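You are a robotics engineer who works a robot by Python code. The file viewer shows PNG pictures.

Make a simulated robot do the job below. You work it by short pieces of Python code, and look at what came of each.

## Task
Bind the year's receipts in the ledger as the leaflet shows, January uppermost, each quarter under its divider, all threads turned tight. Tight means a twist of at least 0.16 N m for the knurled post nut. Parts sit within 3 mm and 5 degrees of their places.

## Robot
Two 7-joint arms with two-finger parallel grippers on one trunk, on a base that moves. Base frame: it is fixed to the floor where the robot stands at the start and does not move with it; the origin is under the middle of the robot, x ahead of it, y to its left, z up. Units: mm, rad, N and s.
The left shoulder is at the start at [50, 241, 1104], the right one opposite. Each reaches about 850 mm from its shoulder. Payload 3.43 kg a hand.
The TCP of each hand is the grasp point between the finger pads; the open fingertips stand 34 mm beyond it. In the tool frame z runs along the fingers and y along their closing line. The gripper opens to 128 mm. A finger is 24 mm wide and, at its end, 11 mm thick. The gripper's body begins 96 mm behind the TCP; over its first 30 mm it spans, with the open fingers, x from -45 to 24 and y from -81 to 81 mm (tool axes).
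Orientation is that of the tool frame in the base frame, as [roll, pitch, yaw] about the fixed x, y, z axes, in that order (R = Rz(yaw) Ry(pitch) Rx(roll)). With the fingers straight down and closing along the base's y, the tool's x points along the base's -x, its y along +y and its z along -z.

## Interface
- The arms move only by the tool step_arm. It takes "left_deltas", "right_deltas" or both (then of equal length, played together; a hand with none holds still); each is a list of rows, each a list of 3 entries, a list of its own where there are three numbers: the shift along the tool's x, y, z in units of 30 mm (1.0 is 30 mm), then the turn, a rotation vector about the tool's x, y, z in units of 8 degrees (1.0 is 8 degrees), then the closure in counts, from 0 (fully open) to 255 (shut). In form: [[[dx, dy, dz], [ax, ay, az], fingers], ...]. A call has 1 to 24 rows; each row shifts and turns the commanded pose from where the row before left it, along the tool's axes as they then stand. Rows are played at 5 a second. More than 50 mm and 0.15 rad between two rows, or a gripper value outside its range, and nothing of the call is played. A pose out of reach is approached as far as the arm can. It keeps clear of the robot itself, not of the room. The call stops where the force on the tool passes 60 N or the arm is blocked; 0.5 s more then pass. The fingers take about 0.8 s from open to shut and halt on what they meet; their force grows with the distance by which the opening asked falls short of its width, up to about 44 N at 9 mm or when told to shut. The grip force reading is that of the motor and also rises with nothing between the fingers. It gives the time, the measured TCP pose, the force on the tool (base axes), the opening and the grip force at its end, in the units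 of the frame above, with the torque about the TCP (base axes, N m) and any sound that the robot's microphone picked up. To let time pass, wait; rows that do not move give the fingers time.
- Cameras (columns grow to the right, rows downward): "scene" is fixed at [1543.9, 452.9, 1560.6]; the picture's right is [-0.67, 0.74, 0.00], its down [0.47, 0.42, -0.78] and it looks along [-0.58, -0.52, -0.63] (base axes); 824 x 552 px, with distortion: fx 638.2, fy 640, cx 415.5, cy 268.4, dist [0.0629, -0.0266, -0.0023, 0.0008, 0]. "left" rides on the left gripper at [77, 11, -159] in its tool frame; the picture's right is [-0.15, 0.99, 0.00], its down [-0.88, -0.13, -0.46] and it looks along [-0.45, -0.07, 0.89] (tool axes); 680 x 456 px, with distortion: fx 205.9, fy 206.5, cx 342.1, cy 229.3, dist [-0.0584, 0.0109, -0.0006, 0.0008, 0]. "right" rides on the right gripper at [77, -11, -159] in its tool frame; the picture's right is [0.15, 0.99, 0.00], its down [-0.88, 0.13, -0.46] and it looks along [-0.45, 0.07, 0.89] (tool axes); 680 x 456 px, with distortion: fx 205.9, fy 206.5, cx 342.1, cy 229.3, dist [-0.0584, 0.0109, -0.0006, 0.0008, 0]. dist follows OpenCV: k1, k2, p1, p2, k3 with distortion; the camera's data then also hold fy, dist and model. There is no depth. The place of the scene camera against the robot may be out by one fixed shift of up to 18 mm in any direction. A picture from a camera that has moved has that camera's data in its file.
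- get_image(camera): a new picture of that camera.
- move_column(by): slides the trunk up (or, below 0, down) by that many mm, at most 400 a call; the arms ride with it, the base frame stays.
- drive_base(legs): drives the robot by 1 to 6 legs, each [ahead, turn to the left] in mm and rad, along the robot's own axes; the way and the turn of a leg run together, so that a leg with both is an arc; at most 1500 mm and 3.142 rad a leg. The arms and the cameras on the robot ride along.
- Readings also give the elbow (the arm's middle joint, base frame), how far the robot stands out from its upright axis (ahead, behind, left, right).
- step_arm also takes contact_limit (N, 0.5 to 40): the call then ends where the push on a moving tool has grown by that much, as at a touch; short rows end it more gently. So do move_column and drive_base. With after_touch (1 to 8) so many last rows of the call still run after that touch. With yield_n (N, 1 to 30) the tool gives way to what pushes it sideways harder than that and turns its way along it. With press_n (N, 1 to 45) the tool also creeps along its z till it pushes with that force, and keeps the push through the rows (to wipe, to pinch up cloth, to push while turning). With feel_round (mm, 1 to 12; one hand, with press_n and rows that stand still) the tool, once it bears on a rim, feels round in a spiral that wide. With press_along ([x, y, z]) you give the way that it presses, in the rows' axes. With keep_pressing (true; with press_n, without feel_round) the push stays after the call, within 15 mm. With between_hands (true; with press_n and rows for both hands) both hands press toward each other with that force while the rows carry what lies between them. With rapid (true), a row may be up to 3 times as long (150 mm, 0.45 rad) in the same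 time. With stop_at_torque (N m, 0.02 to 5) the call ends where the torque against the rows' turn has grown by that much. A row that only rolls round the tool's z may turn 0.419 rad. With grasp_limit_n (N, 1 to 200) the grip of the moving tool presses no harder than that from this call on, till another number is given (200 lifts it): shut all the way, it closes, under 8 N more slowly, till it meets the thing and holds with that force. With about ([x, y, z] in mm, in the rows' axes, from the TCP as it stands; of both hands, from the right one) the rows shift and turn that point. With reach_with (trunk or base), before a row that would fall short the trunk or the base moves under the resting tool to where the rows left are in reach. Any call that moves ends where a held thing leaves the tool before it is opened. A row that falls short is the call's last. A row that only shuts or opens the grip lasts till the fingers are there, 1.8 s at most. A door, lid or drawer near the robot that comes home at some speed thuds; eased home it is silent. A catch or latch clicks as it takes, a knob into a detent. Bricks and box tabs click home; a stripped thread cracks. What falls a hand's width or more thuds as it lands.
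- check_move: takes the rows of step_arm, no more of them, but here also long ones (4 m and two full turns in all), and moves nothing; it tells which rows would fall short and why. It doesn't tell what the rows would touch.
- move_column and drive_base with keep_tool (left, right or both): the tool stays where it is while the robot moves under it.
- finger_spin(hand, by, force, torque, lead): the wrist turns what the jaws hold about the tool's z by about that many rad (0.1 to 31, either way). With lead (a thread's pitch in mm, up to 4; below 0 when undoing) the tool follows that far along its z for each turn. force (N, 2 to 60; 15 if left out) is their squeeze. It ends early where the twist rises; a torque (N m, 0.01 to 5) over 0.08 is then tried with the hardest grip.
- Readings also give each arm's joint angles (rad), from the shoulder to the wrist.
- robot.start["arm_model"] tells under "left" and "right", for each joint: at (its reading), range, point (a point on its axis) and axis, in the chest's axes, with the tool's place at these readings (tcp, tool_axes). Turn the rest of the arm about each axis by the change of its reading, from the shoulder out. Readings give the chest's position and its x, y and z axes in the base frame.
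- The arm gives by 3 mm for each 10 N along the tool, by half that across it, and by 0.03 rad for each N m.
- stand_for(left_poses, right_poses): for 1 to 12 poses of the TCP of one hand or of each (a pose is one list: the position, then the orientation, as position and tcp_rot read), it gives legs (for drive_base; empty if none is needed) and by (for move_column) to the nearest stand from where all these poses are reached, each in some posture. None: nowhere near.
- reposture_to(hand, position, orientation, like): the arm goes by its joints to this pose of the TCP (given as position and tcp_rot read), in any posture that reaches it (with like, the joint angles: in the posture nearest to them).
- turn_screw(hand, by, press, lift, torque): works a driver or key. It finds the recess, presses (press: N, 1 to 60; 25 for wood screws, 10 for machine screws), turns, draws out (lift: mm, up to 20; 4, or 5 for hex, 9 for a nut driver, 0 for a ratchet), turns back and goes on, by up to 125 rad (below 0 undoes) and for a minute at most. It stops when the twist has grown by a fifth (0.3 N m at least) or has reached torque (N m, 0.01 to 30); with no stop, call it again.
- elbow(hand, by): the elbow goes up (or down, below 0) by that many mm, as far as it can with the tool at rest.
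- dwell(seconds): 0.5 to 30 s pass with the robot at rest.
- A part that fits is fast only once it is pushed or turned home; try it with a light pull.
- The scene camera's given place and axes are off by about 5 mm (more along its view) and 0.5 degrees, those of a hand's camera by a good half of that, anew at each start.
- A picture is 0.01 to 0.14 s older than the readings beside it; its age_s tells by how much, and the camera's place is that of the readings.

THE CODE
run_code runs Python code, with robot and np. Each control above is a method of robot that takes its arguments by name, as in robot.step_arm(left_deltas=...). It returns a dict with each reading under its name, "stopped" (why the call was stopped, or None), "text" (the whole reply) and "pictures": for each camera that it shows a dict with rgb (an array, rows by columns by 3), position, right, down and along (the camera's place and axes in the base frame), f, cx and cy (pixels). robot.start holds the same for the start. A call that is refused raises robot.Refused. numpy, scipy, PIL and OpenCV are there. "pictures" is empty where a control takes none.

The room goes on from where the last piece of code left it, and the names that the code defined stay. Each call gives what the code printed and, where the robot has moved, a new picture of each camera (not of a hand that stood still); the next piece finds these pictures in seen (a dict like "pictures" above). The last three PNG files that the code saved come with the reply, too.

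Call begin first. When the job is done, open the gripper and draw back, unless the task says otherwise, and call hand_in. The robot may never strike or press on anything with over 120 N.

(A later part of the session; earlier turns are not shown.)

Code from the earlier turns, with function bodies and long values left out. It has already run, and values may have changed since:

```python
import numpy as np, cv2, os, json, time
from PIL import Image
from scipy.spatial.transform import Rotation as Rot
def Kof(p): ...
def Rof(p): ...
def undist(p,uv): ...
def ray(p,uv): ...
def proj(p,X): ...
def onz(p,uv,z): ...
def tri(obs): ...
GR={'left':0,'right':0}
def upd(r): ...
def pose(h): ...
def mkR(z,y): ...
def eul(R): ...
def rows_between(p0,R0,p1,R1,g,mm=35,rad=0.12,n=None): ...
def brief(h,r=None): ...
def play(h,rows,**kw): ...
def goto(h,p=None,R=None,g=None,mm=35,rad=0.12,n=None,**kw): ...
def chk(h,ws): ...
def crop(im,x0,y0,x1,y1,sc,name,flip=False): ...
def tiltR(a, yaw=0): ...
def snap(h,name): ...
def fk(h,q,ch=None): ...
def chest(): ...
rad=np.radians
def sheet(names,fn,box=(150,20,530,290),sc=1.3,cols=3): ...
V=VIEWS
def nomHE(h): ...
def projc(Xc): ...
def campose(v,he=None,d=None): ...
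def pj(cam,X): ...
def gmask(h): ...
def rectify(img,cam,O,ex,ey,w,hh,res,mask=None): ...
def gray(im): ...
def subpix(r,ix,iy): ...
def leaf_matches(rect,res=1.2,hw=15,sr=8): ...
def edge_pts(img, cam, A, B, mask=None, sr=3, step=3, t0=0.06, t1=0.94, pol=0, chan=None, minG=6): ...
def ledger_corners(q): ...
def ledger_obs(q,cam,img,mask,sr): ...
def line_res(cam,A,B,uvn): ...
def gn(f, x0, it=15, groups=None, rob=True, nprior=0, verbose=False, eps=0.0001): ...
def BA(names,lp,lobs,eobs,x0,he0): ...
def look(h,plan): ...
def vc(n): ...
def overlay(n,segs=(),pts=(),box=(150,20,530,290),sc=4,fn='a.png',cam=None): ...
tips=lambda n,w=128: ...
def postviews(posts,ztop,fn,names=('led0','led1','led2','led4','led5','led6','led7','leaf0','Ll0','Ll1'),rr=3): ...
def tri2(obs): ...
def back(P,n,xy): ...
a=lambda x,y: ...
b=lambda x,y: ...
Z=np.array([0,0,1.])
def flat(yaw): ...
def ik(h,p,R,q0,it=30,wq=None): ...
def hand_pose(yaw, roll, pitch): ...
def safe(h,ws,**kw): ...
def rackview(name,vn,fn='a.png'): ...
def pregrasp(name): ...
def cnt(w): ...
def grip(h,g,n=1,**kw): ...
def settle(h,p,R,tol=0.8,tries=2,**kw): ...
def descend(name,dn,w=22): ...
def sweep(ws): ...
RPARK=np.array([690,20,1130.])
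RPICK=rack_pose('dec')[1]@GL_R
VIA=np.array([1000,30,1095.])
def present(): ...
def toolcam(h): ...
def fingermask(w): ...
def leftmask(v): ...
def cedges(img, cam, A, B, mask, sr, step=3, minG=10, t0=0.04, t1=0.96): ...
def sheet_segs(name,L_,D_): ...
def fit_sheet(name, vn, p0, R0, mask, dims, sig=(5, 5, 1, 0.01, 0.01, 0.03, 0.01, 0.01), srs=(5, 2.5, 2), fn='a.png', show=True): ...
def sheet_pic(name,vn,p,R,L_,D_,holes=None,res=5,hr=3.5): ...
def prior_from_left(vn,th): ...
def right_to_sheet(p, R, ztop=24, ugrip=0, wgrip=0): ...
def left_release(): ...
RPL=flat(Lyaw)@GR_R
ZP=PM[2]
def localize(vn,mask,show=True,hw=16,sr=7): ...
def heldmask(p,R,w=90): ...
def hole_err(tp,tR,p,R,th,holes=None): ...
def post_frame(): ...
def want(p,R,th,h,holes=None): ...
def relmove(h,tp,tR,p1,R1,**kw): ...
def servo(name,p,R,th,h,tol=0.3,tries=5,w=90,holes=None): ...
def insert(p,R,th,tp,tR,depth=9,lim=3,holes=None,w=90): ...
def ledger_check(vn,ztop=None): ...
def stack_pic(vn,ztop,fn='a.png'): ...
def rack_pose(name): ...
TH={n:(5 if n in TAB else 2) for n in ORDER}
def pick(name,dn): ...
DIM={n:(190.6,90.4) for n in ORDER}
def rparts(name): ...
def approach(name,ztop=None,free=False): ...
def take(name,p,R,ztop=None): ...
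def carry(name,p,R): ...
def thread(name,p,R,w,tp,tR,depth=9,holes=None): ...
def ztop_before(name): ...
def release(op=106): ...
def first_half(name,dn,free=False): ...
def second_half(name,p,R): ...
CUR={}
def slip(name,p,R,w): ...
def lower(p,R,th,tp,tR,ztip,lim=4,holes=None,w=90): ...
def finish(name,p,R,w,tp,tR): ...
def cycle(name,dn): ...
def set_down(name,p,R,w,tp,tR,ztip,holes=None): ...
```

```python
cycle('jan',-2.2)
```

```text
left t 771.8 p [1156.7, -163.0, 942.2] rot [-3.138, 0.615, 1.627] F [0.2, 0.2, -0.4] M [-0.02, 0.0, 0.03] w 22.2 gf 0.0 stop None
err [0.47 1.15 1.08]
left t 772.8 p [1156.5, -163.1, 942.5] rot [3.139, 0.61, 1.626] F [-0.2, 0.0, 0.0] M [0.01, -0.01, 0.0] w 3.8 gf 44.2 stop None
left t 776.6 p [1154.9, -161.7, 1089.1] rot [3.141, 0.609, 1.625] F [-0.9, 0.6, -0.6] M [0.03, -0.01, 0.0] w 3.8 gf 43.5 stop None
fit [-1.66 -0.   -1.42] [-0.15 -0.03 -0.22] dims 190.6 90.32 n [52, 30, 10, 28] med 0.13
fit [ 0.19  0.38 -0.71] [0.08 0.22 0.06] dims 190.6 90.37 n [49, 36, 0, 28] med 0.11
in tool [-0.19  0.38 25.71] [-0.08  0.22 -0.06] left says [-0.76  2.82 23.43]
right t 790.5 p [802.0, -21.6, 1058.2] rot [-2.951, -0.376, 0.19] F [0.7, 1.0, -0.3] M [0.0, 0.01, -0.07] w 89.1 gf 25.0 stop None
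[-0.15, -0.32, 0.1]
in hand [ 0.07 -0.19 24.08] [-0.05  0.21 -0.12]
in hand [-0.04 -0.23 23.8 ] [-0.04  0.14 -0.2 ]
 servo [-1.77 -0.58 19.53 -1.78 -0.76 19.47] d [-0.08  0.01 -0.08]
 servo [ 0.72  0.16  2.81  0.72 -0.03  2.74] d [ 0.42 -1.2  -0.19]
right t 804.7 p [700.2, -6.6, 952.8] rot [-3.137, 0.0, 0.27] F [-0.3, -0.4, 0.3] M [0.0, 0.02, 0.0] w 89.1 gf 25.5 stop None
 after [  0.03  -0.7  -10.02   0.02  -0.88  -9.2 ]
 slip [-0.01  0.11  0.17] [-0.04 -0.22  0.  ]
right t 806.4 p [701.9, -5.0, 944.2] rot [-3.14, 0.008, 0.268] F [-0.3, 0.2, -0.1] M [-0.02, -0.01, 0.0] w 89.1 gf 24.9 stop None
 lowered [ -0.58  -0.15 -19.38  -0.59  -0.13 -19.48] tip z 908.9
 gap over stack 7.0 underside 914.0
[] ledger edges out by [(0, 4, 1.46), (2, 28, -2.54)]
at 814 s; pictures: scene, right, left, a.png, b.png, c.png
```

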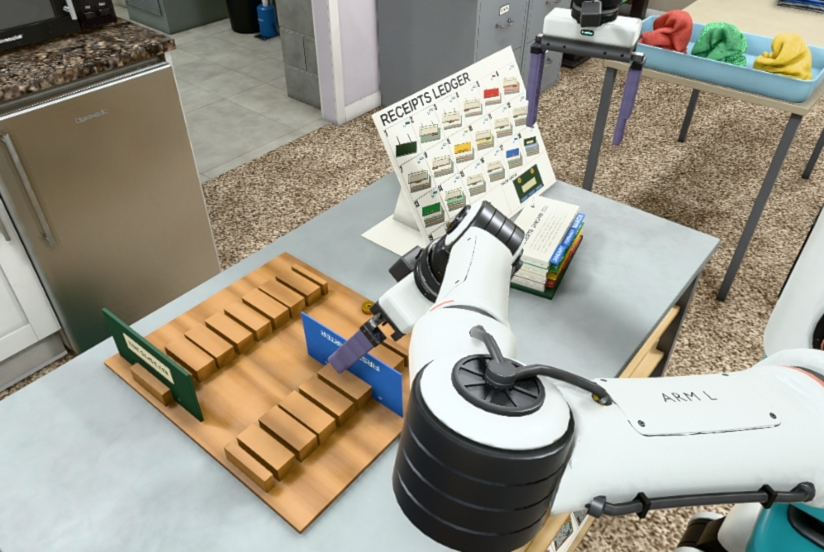

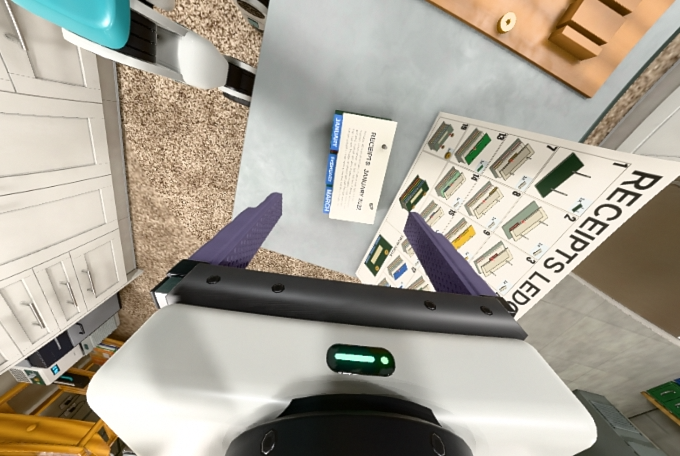

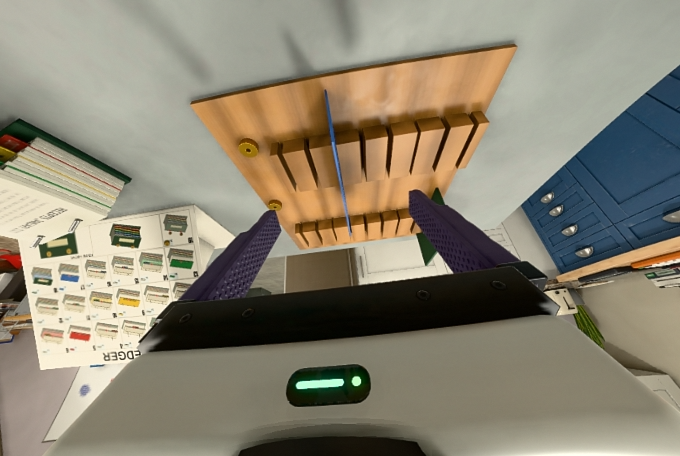

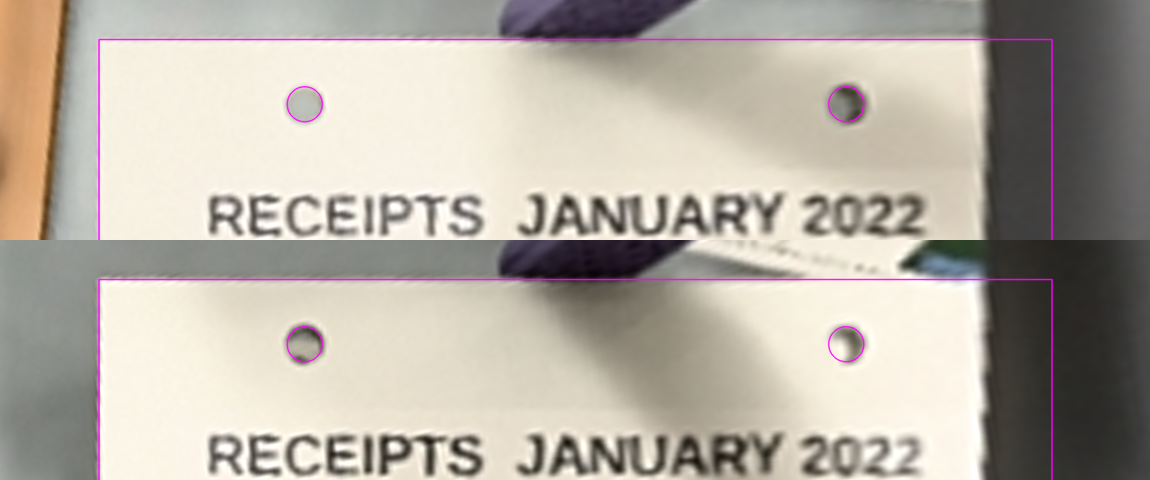

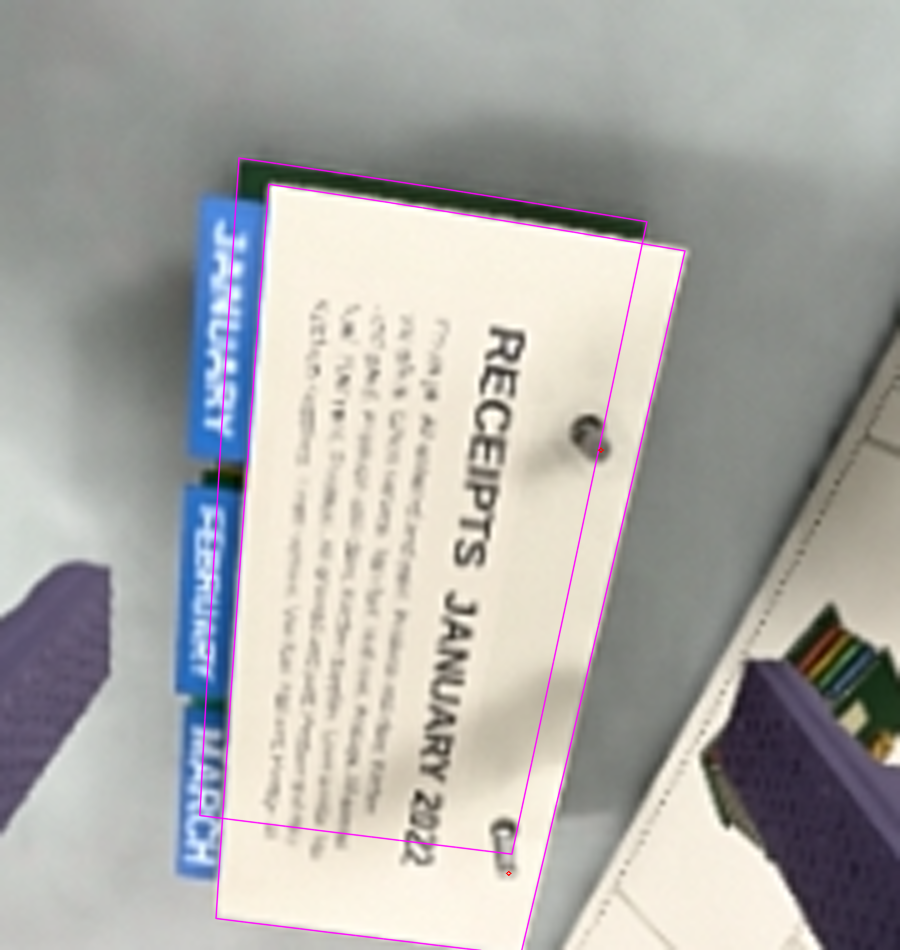

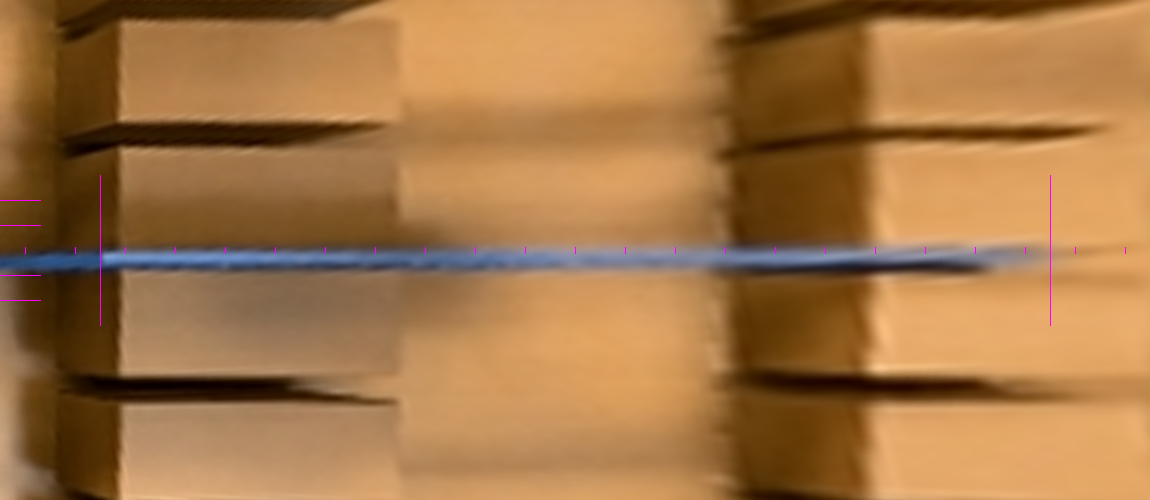

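```python
name='q1'
p,R=first_half(name,0.6);CUR.update(p=p,R=R)
take(name,p,R,ztop=28.2);p,R,w=carry(name,p,R)
tp,tR,e=servo(name,p,R,TH[name],3,tol=0.8,tries=3,w=w)
CUR.update(p=p,R=R,w=w)
tp,tR=thread(name,p,R,w,tp,tR)
hh=914.8+(34-p[2]-2)-ZP;print(hh)
tp,tR,e=servo(name,p,R,2,hh,tol=0.3,tries=8,w=w);brief('right')
```

```text
left t 818.4 p [1148.5, 53.3, 942.4] rot [-3.138, 0.613, 1.622] F [-0.1, 0.3, -0.3] M [-0.03, -0.02, 0.0] w 22.4 gf 0.1 stop None
err [-0.45  0.95  1.98]
left t 819.2 p [1147.0, 52.7, 944.5] rot [-3.132, 0.611, 1.622] F [-2.2, 0.2, 0.4] M [-0.04, 0.19, -0.1] w 0.8 gf 44.5 stop None
left t 822.9 p [1148.2, 53.3, 1088.9] rot [-3.138, 0.61, 1.622] F [-0.3, 0.7, -0.1] M [0.03, -0.01, -0.05] w 0.8 gf 44.3 stop None
fit [-0.93 -0.24 -0.03] [-0.01 -0.02  0.19] dims 189.49 89.98 n [51, 30, 21, 37] med 0.08
fit [ 0.17  1.11 -0.02] [ 0.14 -0.17 -0.07] dims 189.6 89.75 n [54, 36, 0, 38] med 0.09
in tool [-0.17  1.11 28.02] [-0.14 -0.17  0.07] left says [-0.52  2.51 29.88]
right t 836.1 p [799.4, -21.0, 1062.4] rot [-2.953, -0.385, 0.192] F [0.0, 0.5, 0.0] M [0.02, 0.02, 0.02] w 88.8 gf 25.1 stop None
[-0.22, 0.23, 0.17]
in hand [-0.05 -0.31 27.52] [-0.14 -0.35  0.05]
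in hand [-0.12 -0.1  27.83] [-0.15 -0.21 -0.15]
 servo [-1.31  1.13 18.66 -1.32  0.69 18.93] d [0.38 1.74 0.17]
 servo [ 0.99 -0.51  2.91  0.98 -0.1   2.83] d [-0.02 -0.38  0.95]
 servo [0.78 0.15 3.49 0.77 0.72 3.78] d [ 0.43 -0.24  0.25]
right t 850.7 p [701.9, -5.2, 954.3] rot [-3.132, -0.005, 0.275] F [1.1, 0.1, -0.8] M [0.0, -0.01, 0.0] w 88.8 gf 25.1 stop None
 after [-1.21  0.67 -8.95 -1.22  0.26 -8.59]
 slip [-0.04  0.05  0.64] [0.39 0.31 0.06]
-14.241800044148704
 servo [-1.21  0.67 -8.95 -1.22  0.26 -8.59] d [ 0.96 -0.93  0.16]
 servo [  1.     0.88 -13.71   0.99   0.48 -13.85] d [ 0.23 -0.03  0.35]
 servo [ -0.72  -0.37 -14.06  -0.73   0.15 -13.58] d [0.59 0.51 0.93]
 servo [ -0.66   0.03 -14.76  -0.67  -0.39 -14.35] d [0.14 0.46 0.57]
 servo [  0.96  -0.1  -14.55   0.95  -0.42 -14.66] d [ 0.73  0.08 -0.37]
 servo [ -0.16  -0.82 -13.5   -0.17  -0.17 -14.08] d [ 1.12  0.24 -1.15]
 servo [ -0.56   0.49 -15.21  -0.57   0.16 -14.48] d [-0.03 -0.68  0.16]
 servo [  0.77  -0.   -14.41   0.76  -0.34 -13.62] d [ 0.44 -1.08 -0.61]
 servo [ -0.45   0.02 -14.01  -0.45   0.63 -14.55] d [ 1.2  -1.29  0.58]
right t 855.0 p [701.4, -4.7, 948.3] rot [-3.134, 0.003, 0.265] F [0.6, -0.2, 0.6] M [-0.01, -0.01, 0.0] w 88.8 gf 24.9 stop None
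at 855 s; pictures: scene, right, left, a.png
```

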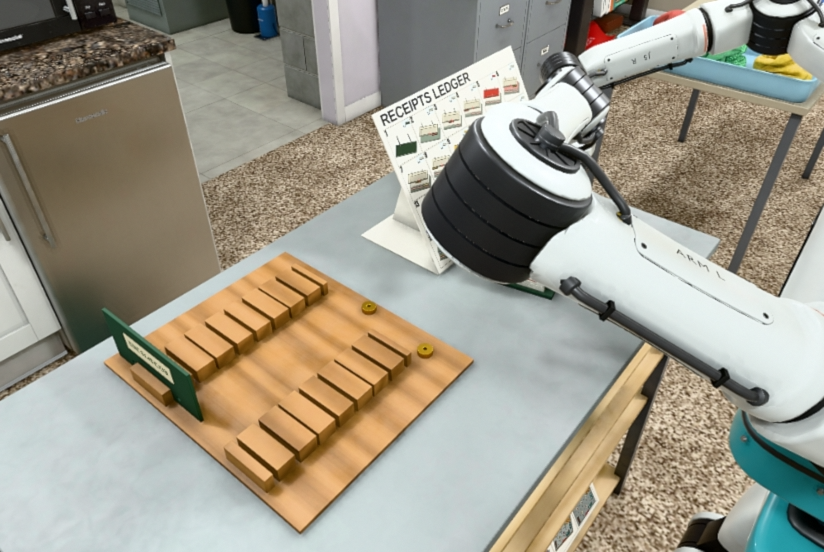

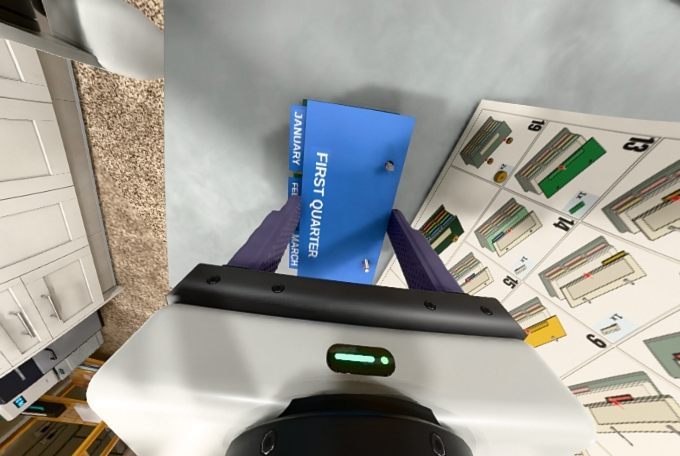

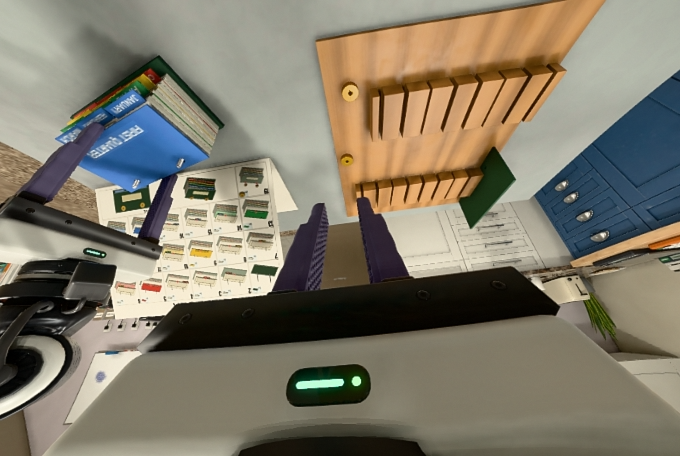

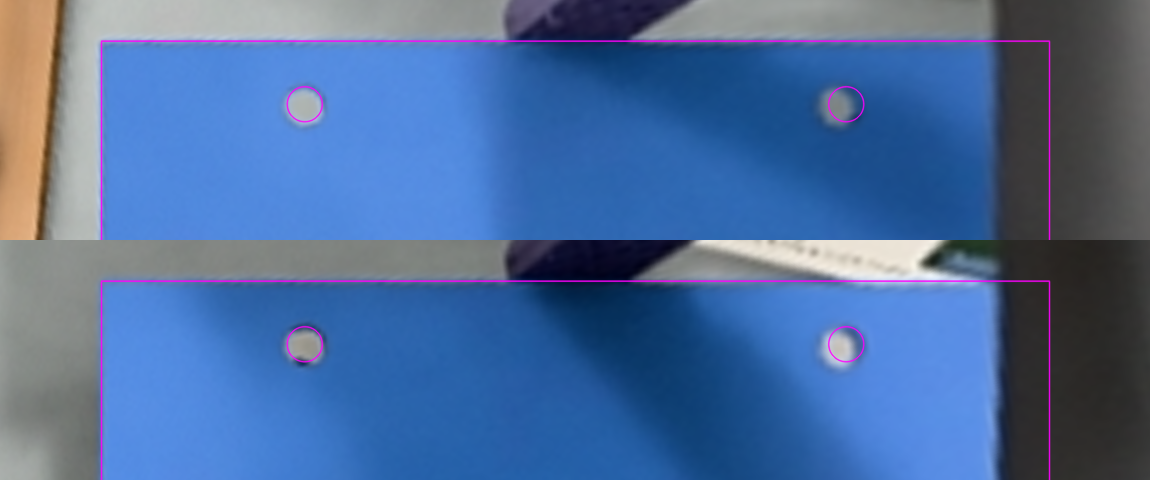

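```python
def servo2(name,p,R,th,h,w,tol=0.45,tries=12,gain=0.5,holes=None):
    for i in range(tries+1):
        snap('right','sv');tp,tR=localize('sv',heldmask(p,R,w),show=False)
        e=hole_err(tp,tR,p,R,th,holes);print(' servo',e.ravel())
        if (np.hypot(e[:,0],e[:,1]).max()<tol and abs(e[:,2].mean()-h)<1.2) or i==tries: return tp,tR,e
        p1,R1=want(p,R,th,h,holes)
        relmove('right',tp,tR,tp+gain*(p1-tp),tR@Rot.from_rotvec(gain*Rot.from_matrix(tR.T@R1).as_rotvec()).as_matrix(),n=2)
tp,tR,e=servo2('q1',p,R,2,-14.6,w)
release(w+16)
snap('right','st_q1');stack_pic('st_q1',915,'b.png')
safe('right',[(RPARK,RPL)])
# side view of the stack by the left camera
def sideview(fn,nm):
    v=snap('left',nm);cam=campose(v);m,F=post_frame()
    O=m-F[:,0]*95.2+F[:,1]*30;O[2]=945
    im,ok,uv=rectify(v['rgb'],cam,O,-F[:,1],-Z,140,115,7);im=im.copy()
    for z in range(840,941,10): cv2.line(im,(0,(945-z)*7),(25,(945-z)*7),(255,0,255),1);cv2.putText(im,str(z),(28,(945-z)*7+4),0,0.45,(255,0,255))
    Image.fromarray(im).save(fn)
GR['left']=0
safe('left',[(np.array([900,20,1000.]),tiltR(rad(45),rad(-50)))])
sideview('c.png','side_q1')
```

```text
servo [ -0.45   0.02 -14.02  -0.45   0.63 -14.55]
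 servo [  0.03  -0.83 -14.11   0.02  -0.27 -14.56]
 servo [ -0.28  -0.38 -15.47  -0.29  -0.71 -15.55]
 servo [  1.06   0.3  -13.9    1.06  -0.02 -13.42]
 servo [ -0.32   0.44 -14.7   -0.33   0.26 -14.  ]
 servo [  0.21  -0.54 -14.82   0.2   -0.23 -14.8 ]
 servo [  0.12  -0.2  -14.72   0.11   0.12 -14.67]
[]
at 867 s; pictures: scene, right, left, b.png, c.png
```

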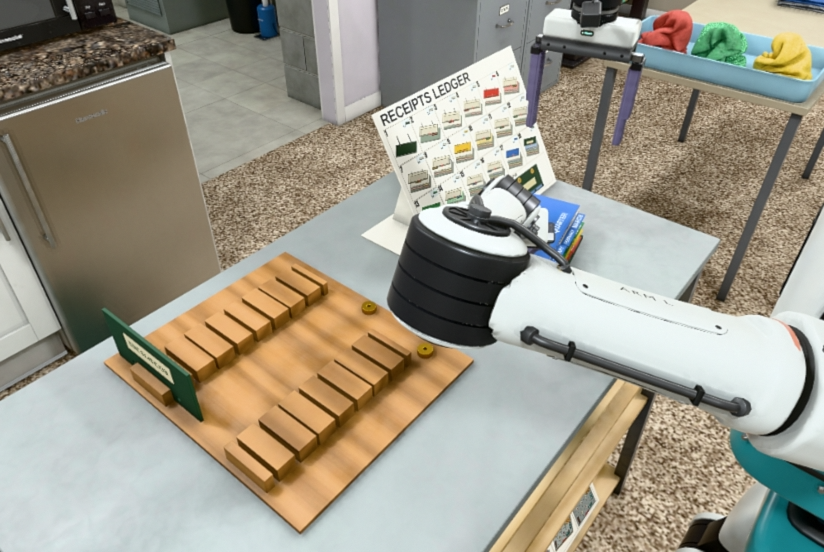

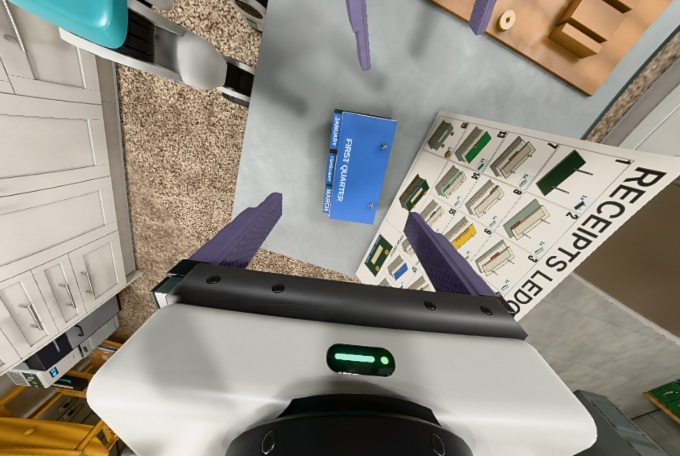

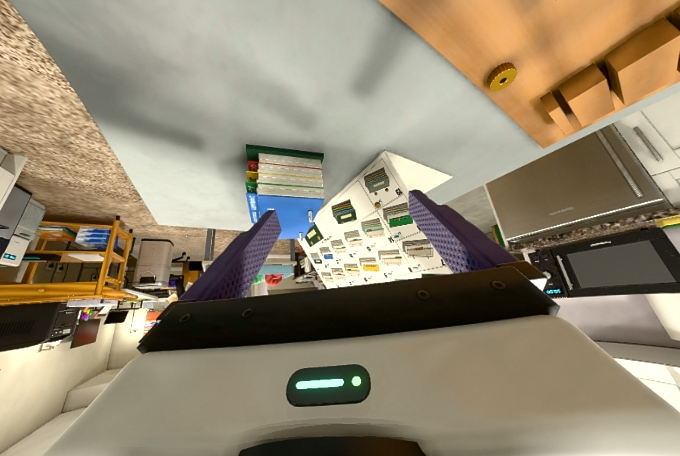

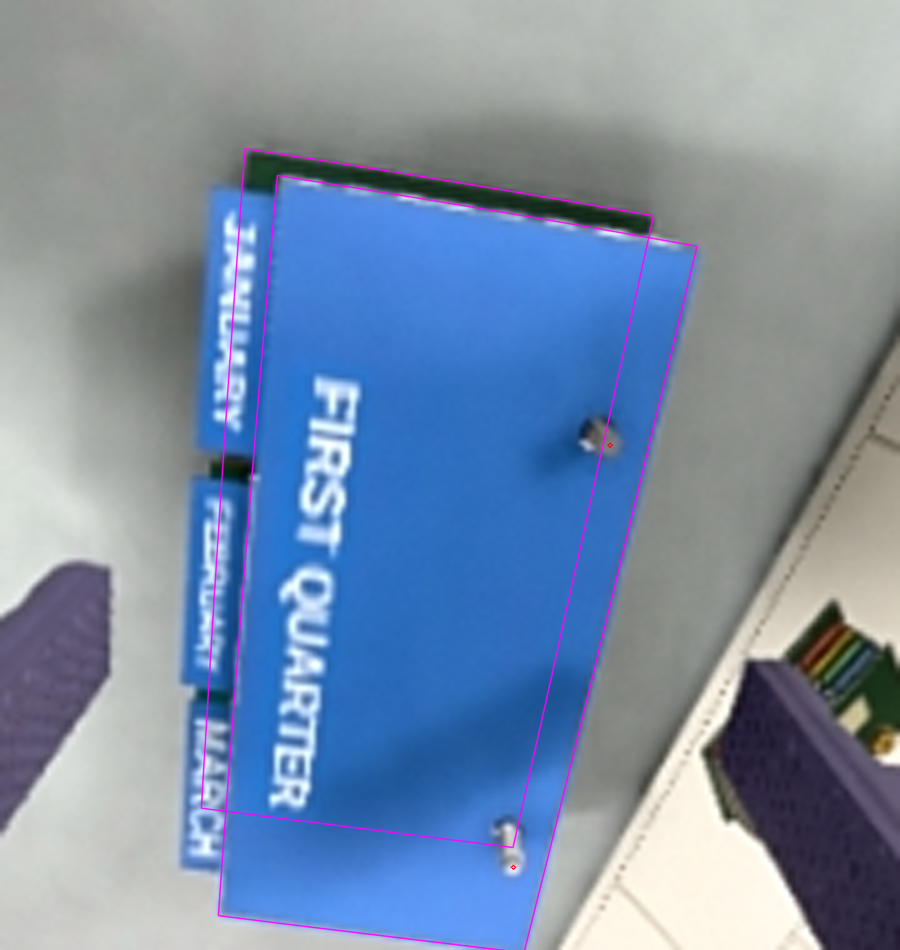

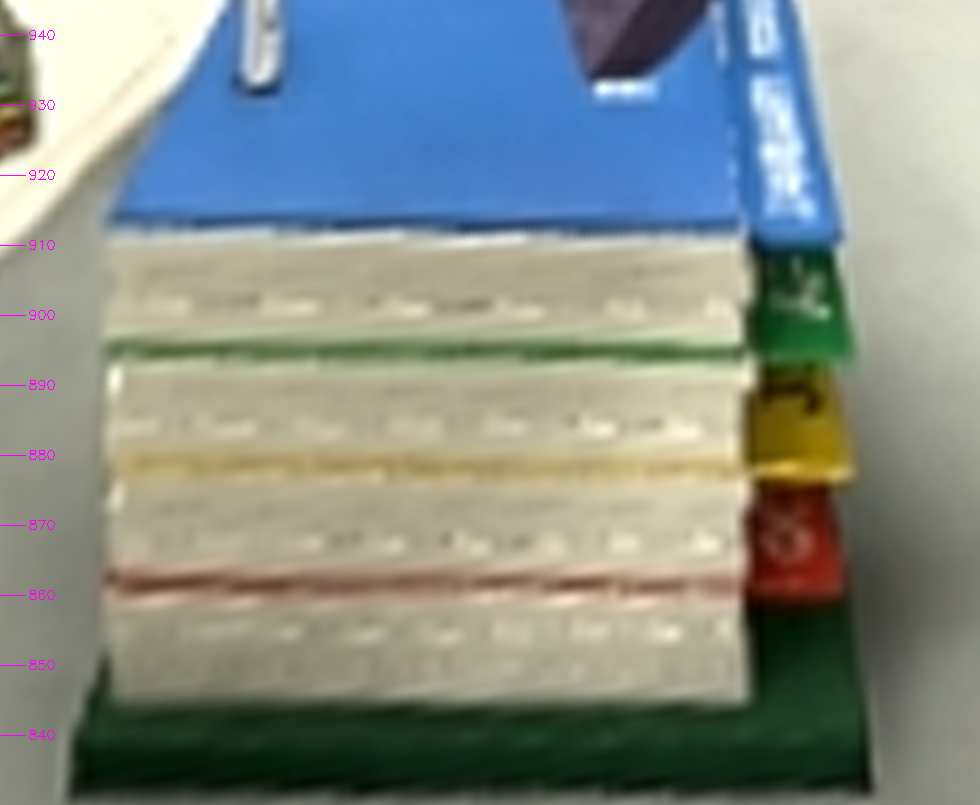

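```python
safe('left',[(VIA,RPICK)])
pregrasp('cover');rackview('cover','pre_cover','c.png')
crop(V['pre_cover']['rgb'],280,60,400,260,5,'a.png');crop(V['pre_jun']['rgb'],380,50,500,260,5,'b.png')
```

```text
at 873 s; pictures: scene, left, c.png, a.png, b.png
```

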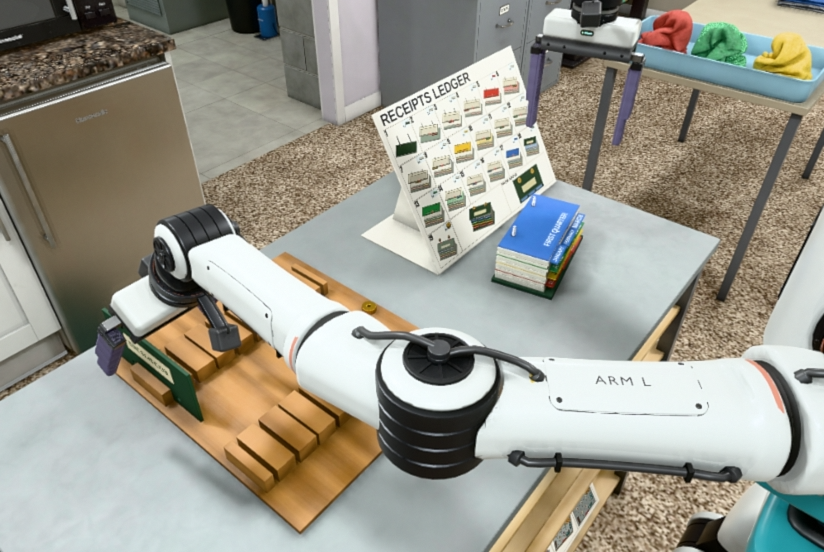

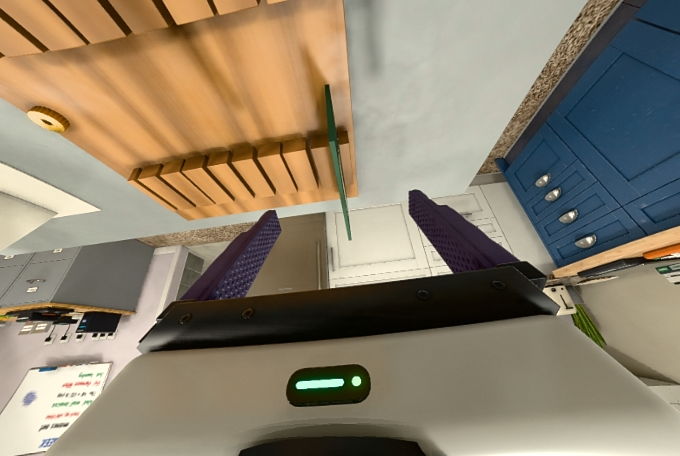

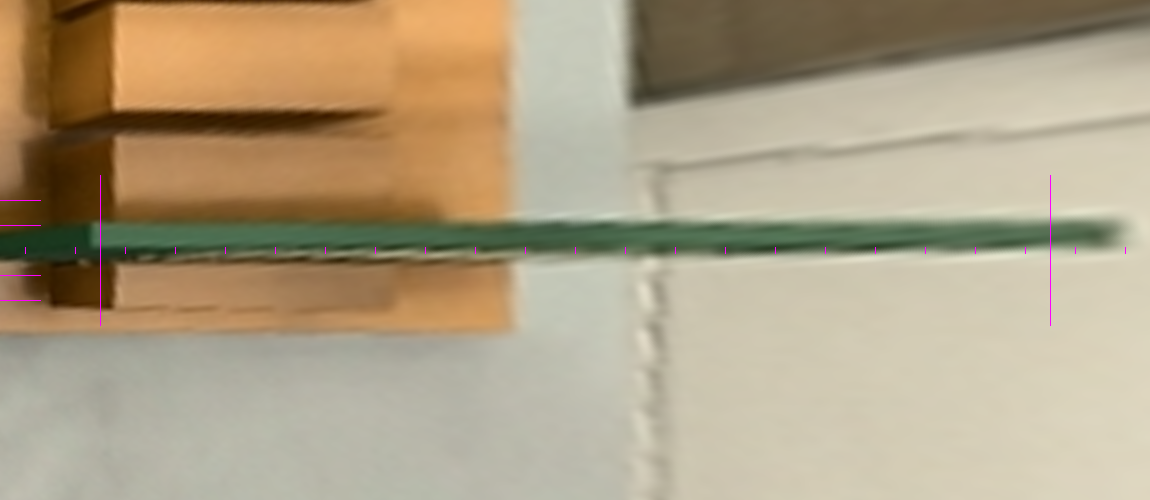

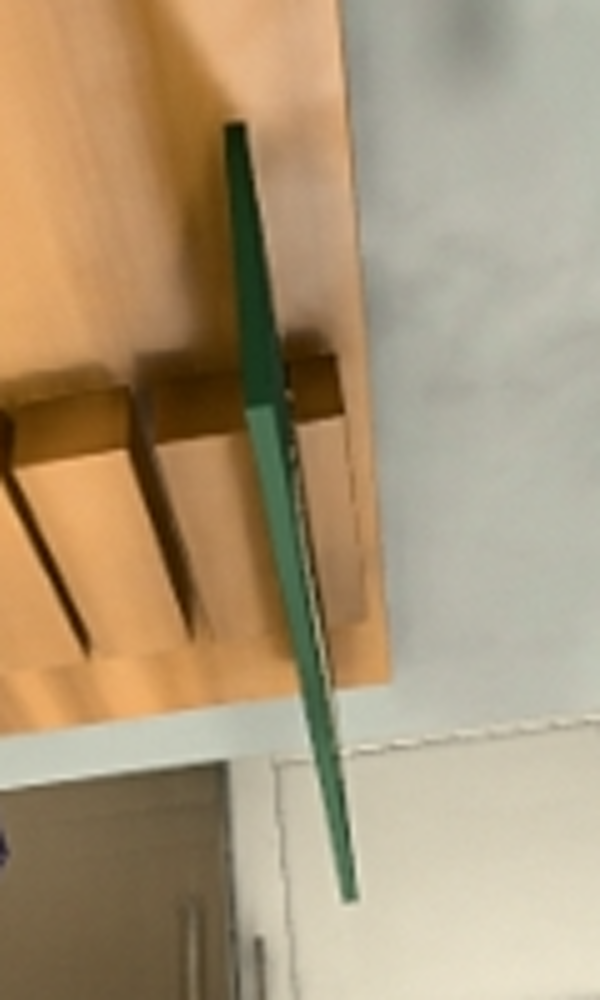

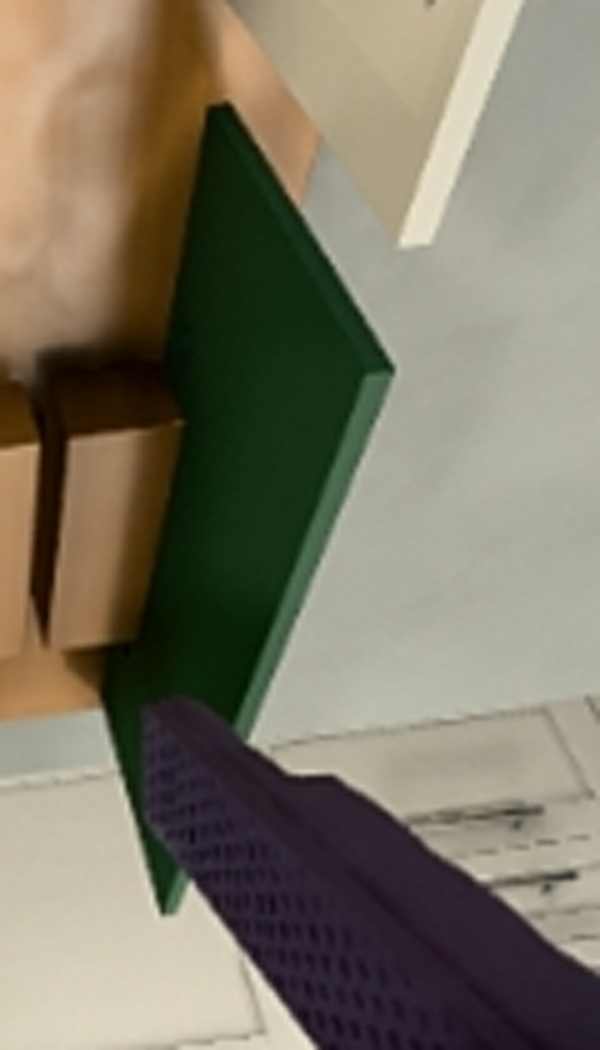

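```python
pick('cover',-2.7);present()
v=snap('right','ho_cover');p0,R0=prior_from_left('ho_cover',5)
p0=p0+R0@np.array([1,-1,0])
p,R,L_,D_=fit_sheet('cover','ho_cover',p0,R0,fingermask(128)|leftmask(v),(202,94),sig=(5,5,.5,.007,.007,.03,6,6),srs=(6,3,2,2))
Image.fromarray(sheet_pic('cover','ho_cover',p,R,L_,D_,holes=[(54.15,D_/2-16),(-54.15,D_/2-16)],res=6)).save('a.png')
```

```text
left t 878.4 p [1336.5, -152.8, 942.8] rot [-3.14, 0.609, 1.63] F [0.4, -0.6, -0.7] M [-0.02, 0.02, -0.01] w 21.8 gf 0.1 stop None
err [0.17 0.55 0.67]
left t 879.7 p [1336.1, -152.8, 942.7] rot [-3.14, 0.61, 1.63] F [-0.7, -0.1, 0.9] M [0.0, 0.0, -0.04] w 4.2 gf 44.2 stop None
left t 883.5 p [1338.0, -149.6, 1088.5] rot [-3.14, 0.606, 1.627] F [-0.4, -0.9, -0.9] M [0.05, 0.05, -0.02] w 4.2 gf 44.0 stop None
fit [-0.42 -0.84 -0.02] [0.01 0.22 0.16] dims 199.65 93.67 n [55, 31, 22, 44] med 0.07
at 893 s; pictures: scene, right, left, a.png
```

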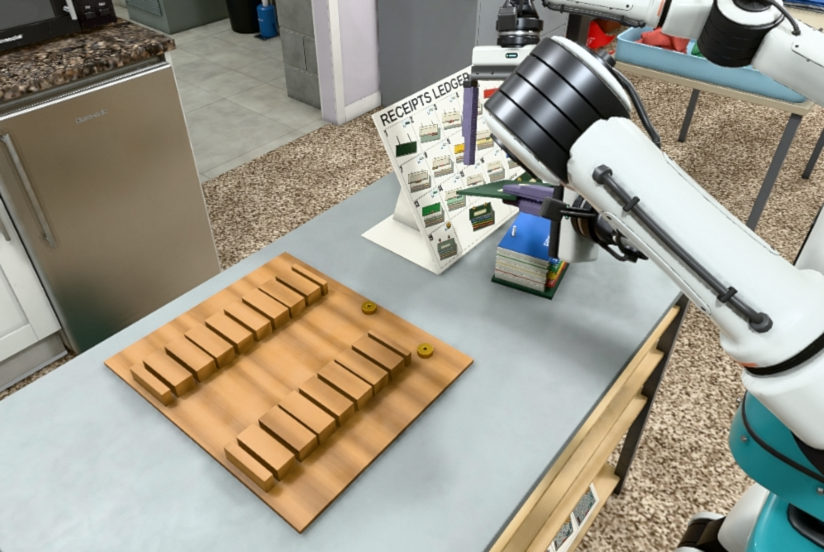

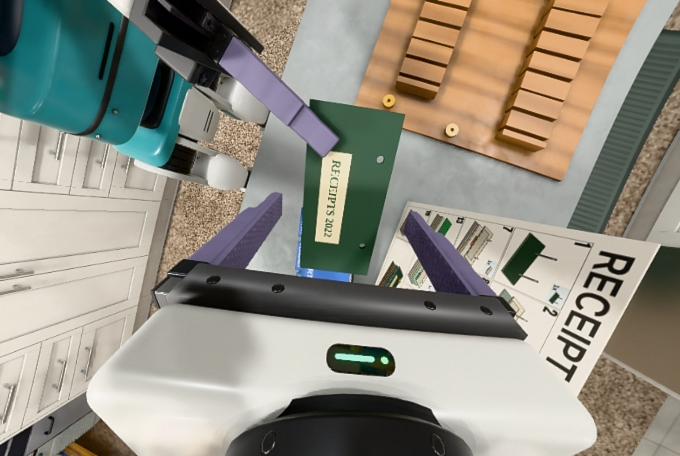

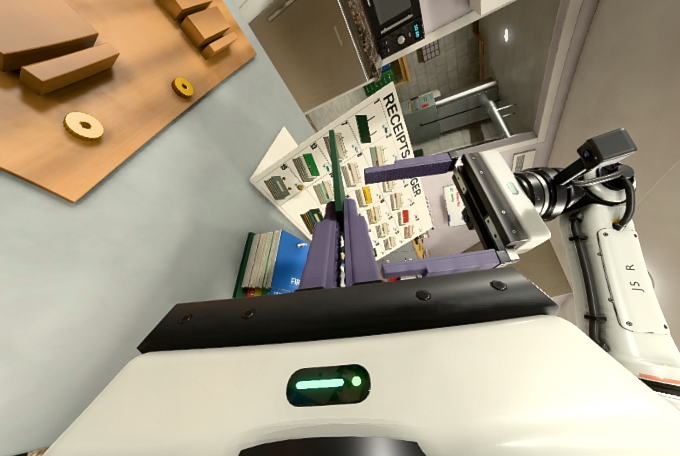

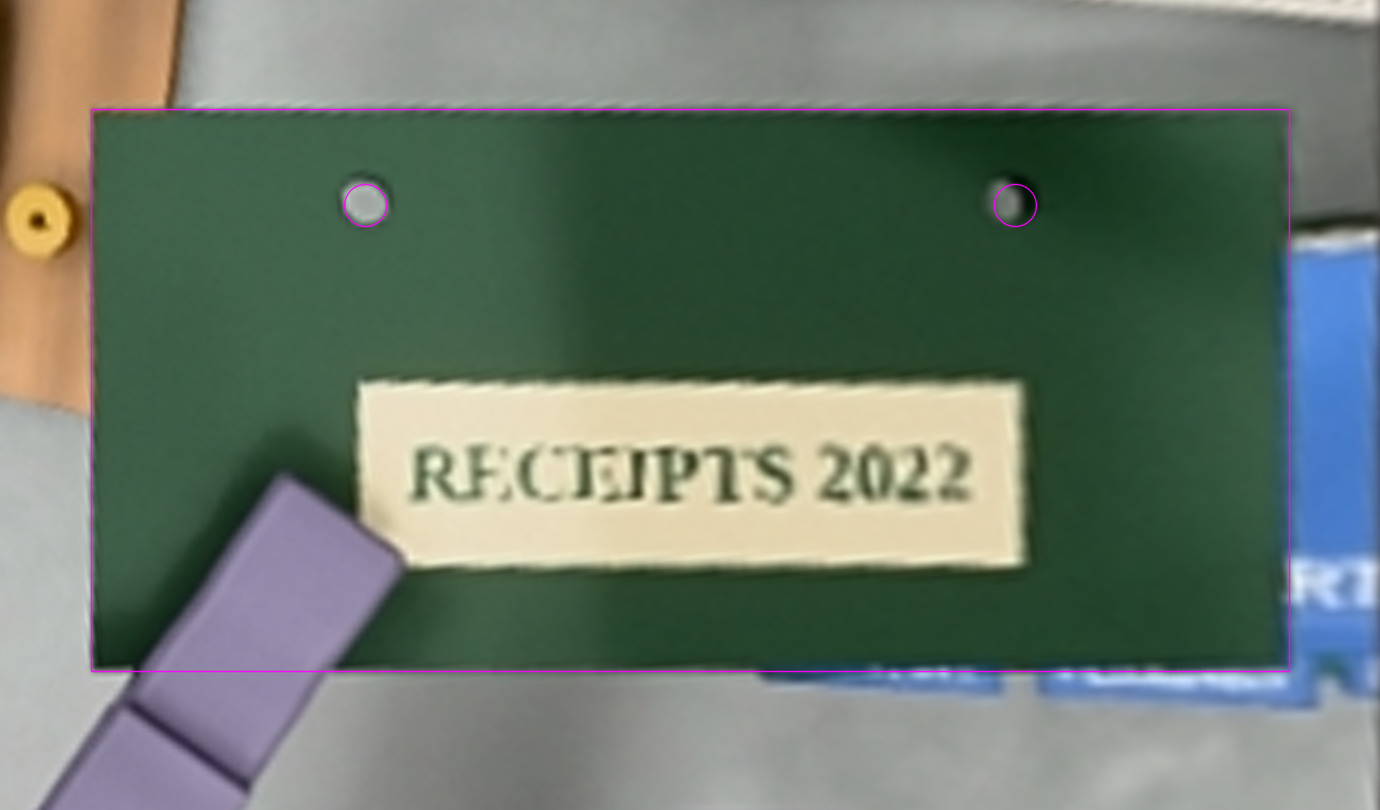

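```python
DIM['cover']=(199.65,93.67);HOLE=np.array([[54.15,32.05,0],[-54.15,32.05,0]])
name='cover'
def rparts(name): return (0,116)
p,R=approach(name);CUR.update(p=p,R=R)
take(name,p,R);p,R,w=carry(name,p,R)
CUR.update(p=p,R=R,w=w)
tp,tR,e=servo(name,p,R,TH[name],3,tol=0.8,tries=3,w=w)
```

```text
fit [-0.92 -0.14 -0.03] [0.   0.21 0.16] dims 199.65 93.68 n [55, 31, 22, 44] med 0.07
fit [-0.95 -1.93 -0.08] [0.14 0.17 0.03] dims 199.65 93.67 n [57, 39, 0, 45] med 0.09
in tool [ 0.95 -1.93 25.08] [-0.14  0.17 -0.03] left says [ 1.58  1.73 25.32]
right t 897.3 p [799.1, -17.4, 1061.3] rot [-2.96, -0.372, 0.196] F [0.8, 0.7, 0.4] M [-0.04, 0.0, -0.17] w 93.2 gf 24.0 stop None
[-0.13, -0.36, 0.12]
in hand [ 1.7  -0.31 24.88] [-0.03  0.08 -0.05]
in hand [ 1.79 -0.13 25.18] [-0.    0.21 -0.17]
 servo [-0.3   0.81 17.94 -0.31  0.29 18.36] d [-1.27 -0.53 -0.19]
 servo [-0.49  0.23  3.07 -0.5   0.51  3.43] d [ 1.16 -1.06  0.33]
at 908 s; pictures: scene, right, left, a.png
```

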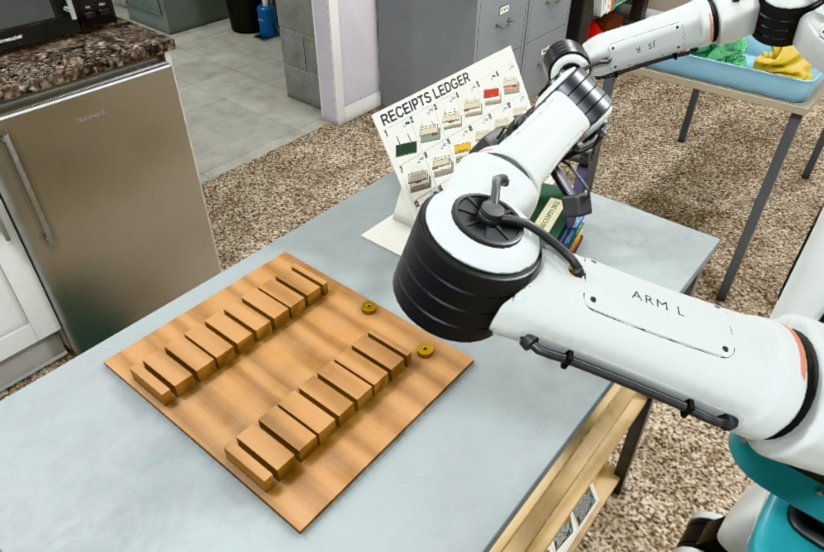

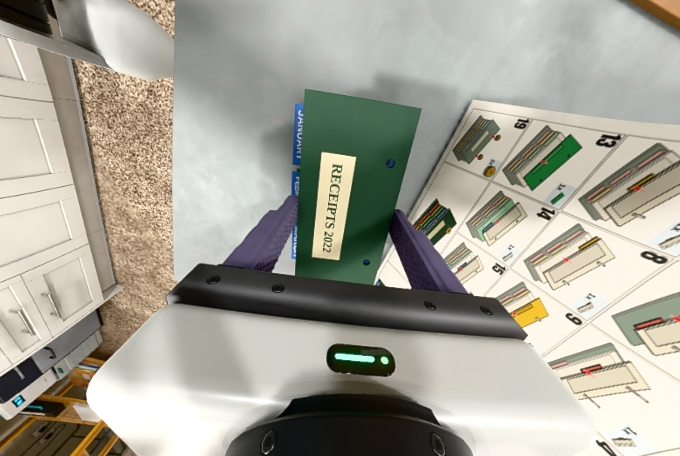

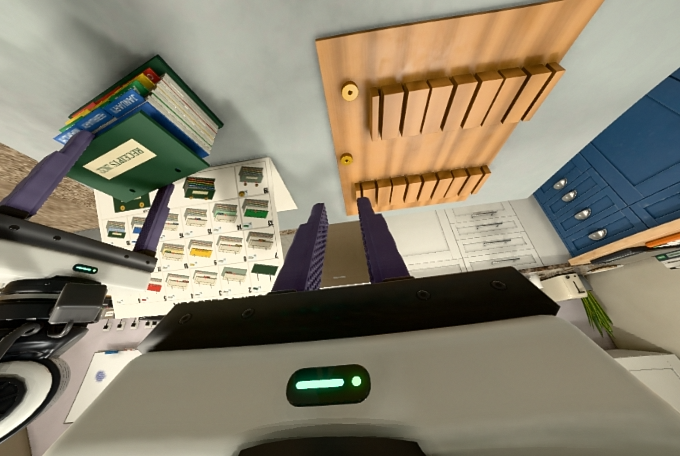

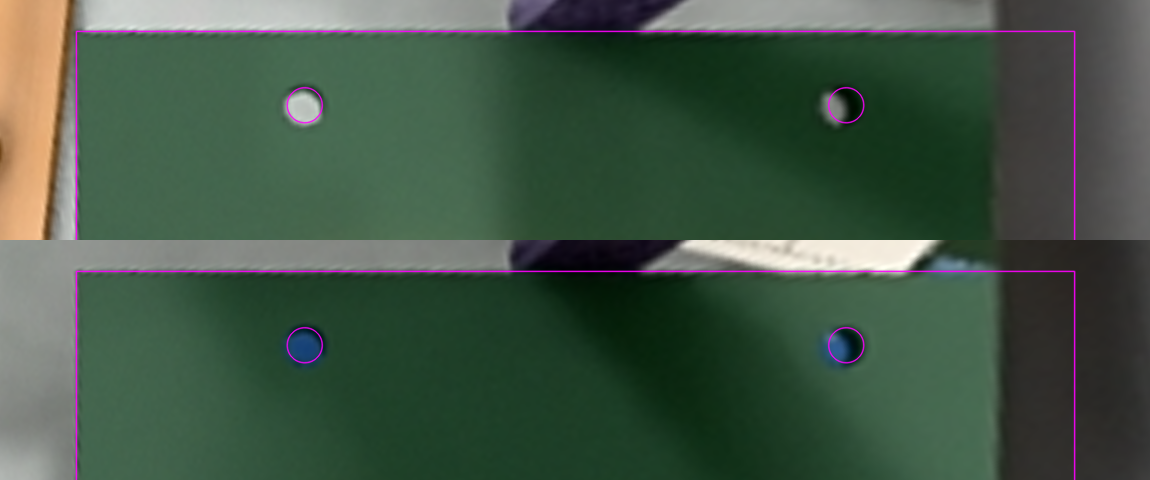

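```python
tp,tR=thread(name,p,R,w,tp,tR)
for k in range(5):
    r,tp,tR,e=lower(p,R,5,tp,tR,913.5-(34-p[2]-5),lim=3,w=w)
    zu=e[:,2]+ZP;print('underside',zu)
    slip(name,p,R,w)
    if zu.max()<915.7: break
```

```text
right t 911.5 p [701.1, -7.3, 956.0] rot [-3.141, 0.005, 0.267] F [0.2, 0.3, -0.3] M [0.0, 0.01, -0.01] w 93.1 gf 24.6 stop None
 after [-0.55 -0.29 -7.08 -0.56 -0.03 -6.87]
 slip [ 0.01  0.06 -0.09] [-0.3   0.17  0.07]
STOPPED stopped in row 9 (right hand): the force on the tool changed by as much as was asked; the commanded pose now lies on the row's line, as far along as the tool got
right t 914.0 p [701.7, -7.6, 945.7] rot [3.139, 0.002, 0.27] F [-0.4, 1.0, 0.1] M [-0.04, -0.03, -0.02] w 93.1 gf 24.1 stop stopped in row 9 (right hand): the force on the tool changed by as much as was asked; the commanded pose now lies on the row's line, as far along as the tool got
 lowered [ -0.09   0.14 -17.83  -0.1    0.23 -17.45] tip z 911.6
underside [915.54 915.92]
 slip [-0.19 -0.06 -0.77] [-0.93  0.86  0.22]
STOPPED stopped in row 5 (right hand): the force on the tool changed by as much as was asked; the commanded pose now lies on the row's line, as far along as the tool got
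right t 915.5 p [701.8, -7.6, 945.8] rot [-3.139, 0.003, 0.276] F [-1.1, 0.2, 1.6] M [-0.03, -0.1, 0.02] w 93.1 gf 24.4 stop stopped in row 5 (right hand): the force on the tool changed by as much as was asked; the commanded pose now lies on the row's line, as far along as the tool got
 lowered [ -0.49   0.35 -17.72  -0.5   -0.35 -17.49] tip z 911.9
underside [915.65 915.88]
 slip [-0.09 -0.04 -0.4 ] [-0.54  0.57  0.13]
right t 916.7 p [699.8, -5.6, 946.2] rot [3.133, 0.002, 0.269] F [0.8, -0.7, 2.6] M [-0.21, -0.1, 0.02] w 93.1 gf 24.4 stop None
 lowered [  0.72  -0.2  -18.35   0.71  -0.13 -17.98] tip z 911.0
underside [915.02 915.39]
 slip [-0.14 -0.05 -0.61] [-0.74  0.72  0.18]
at 917 s; pictures: scene, right
```

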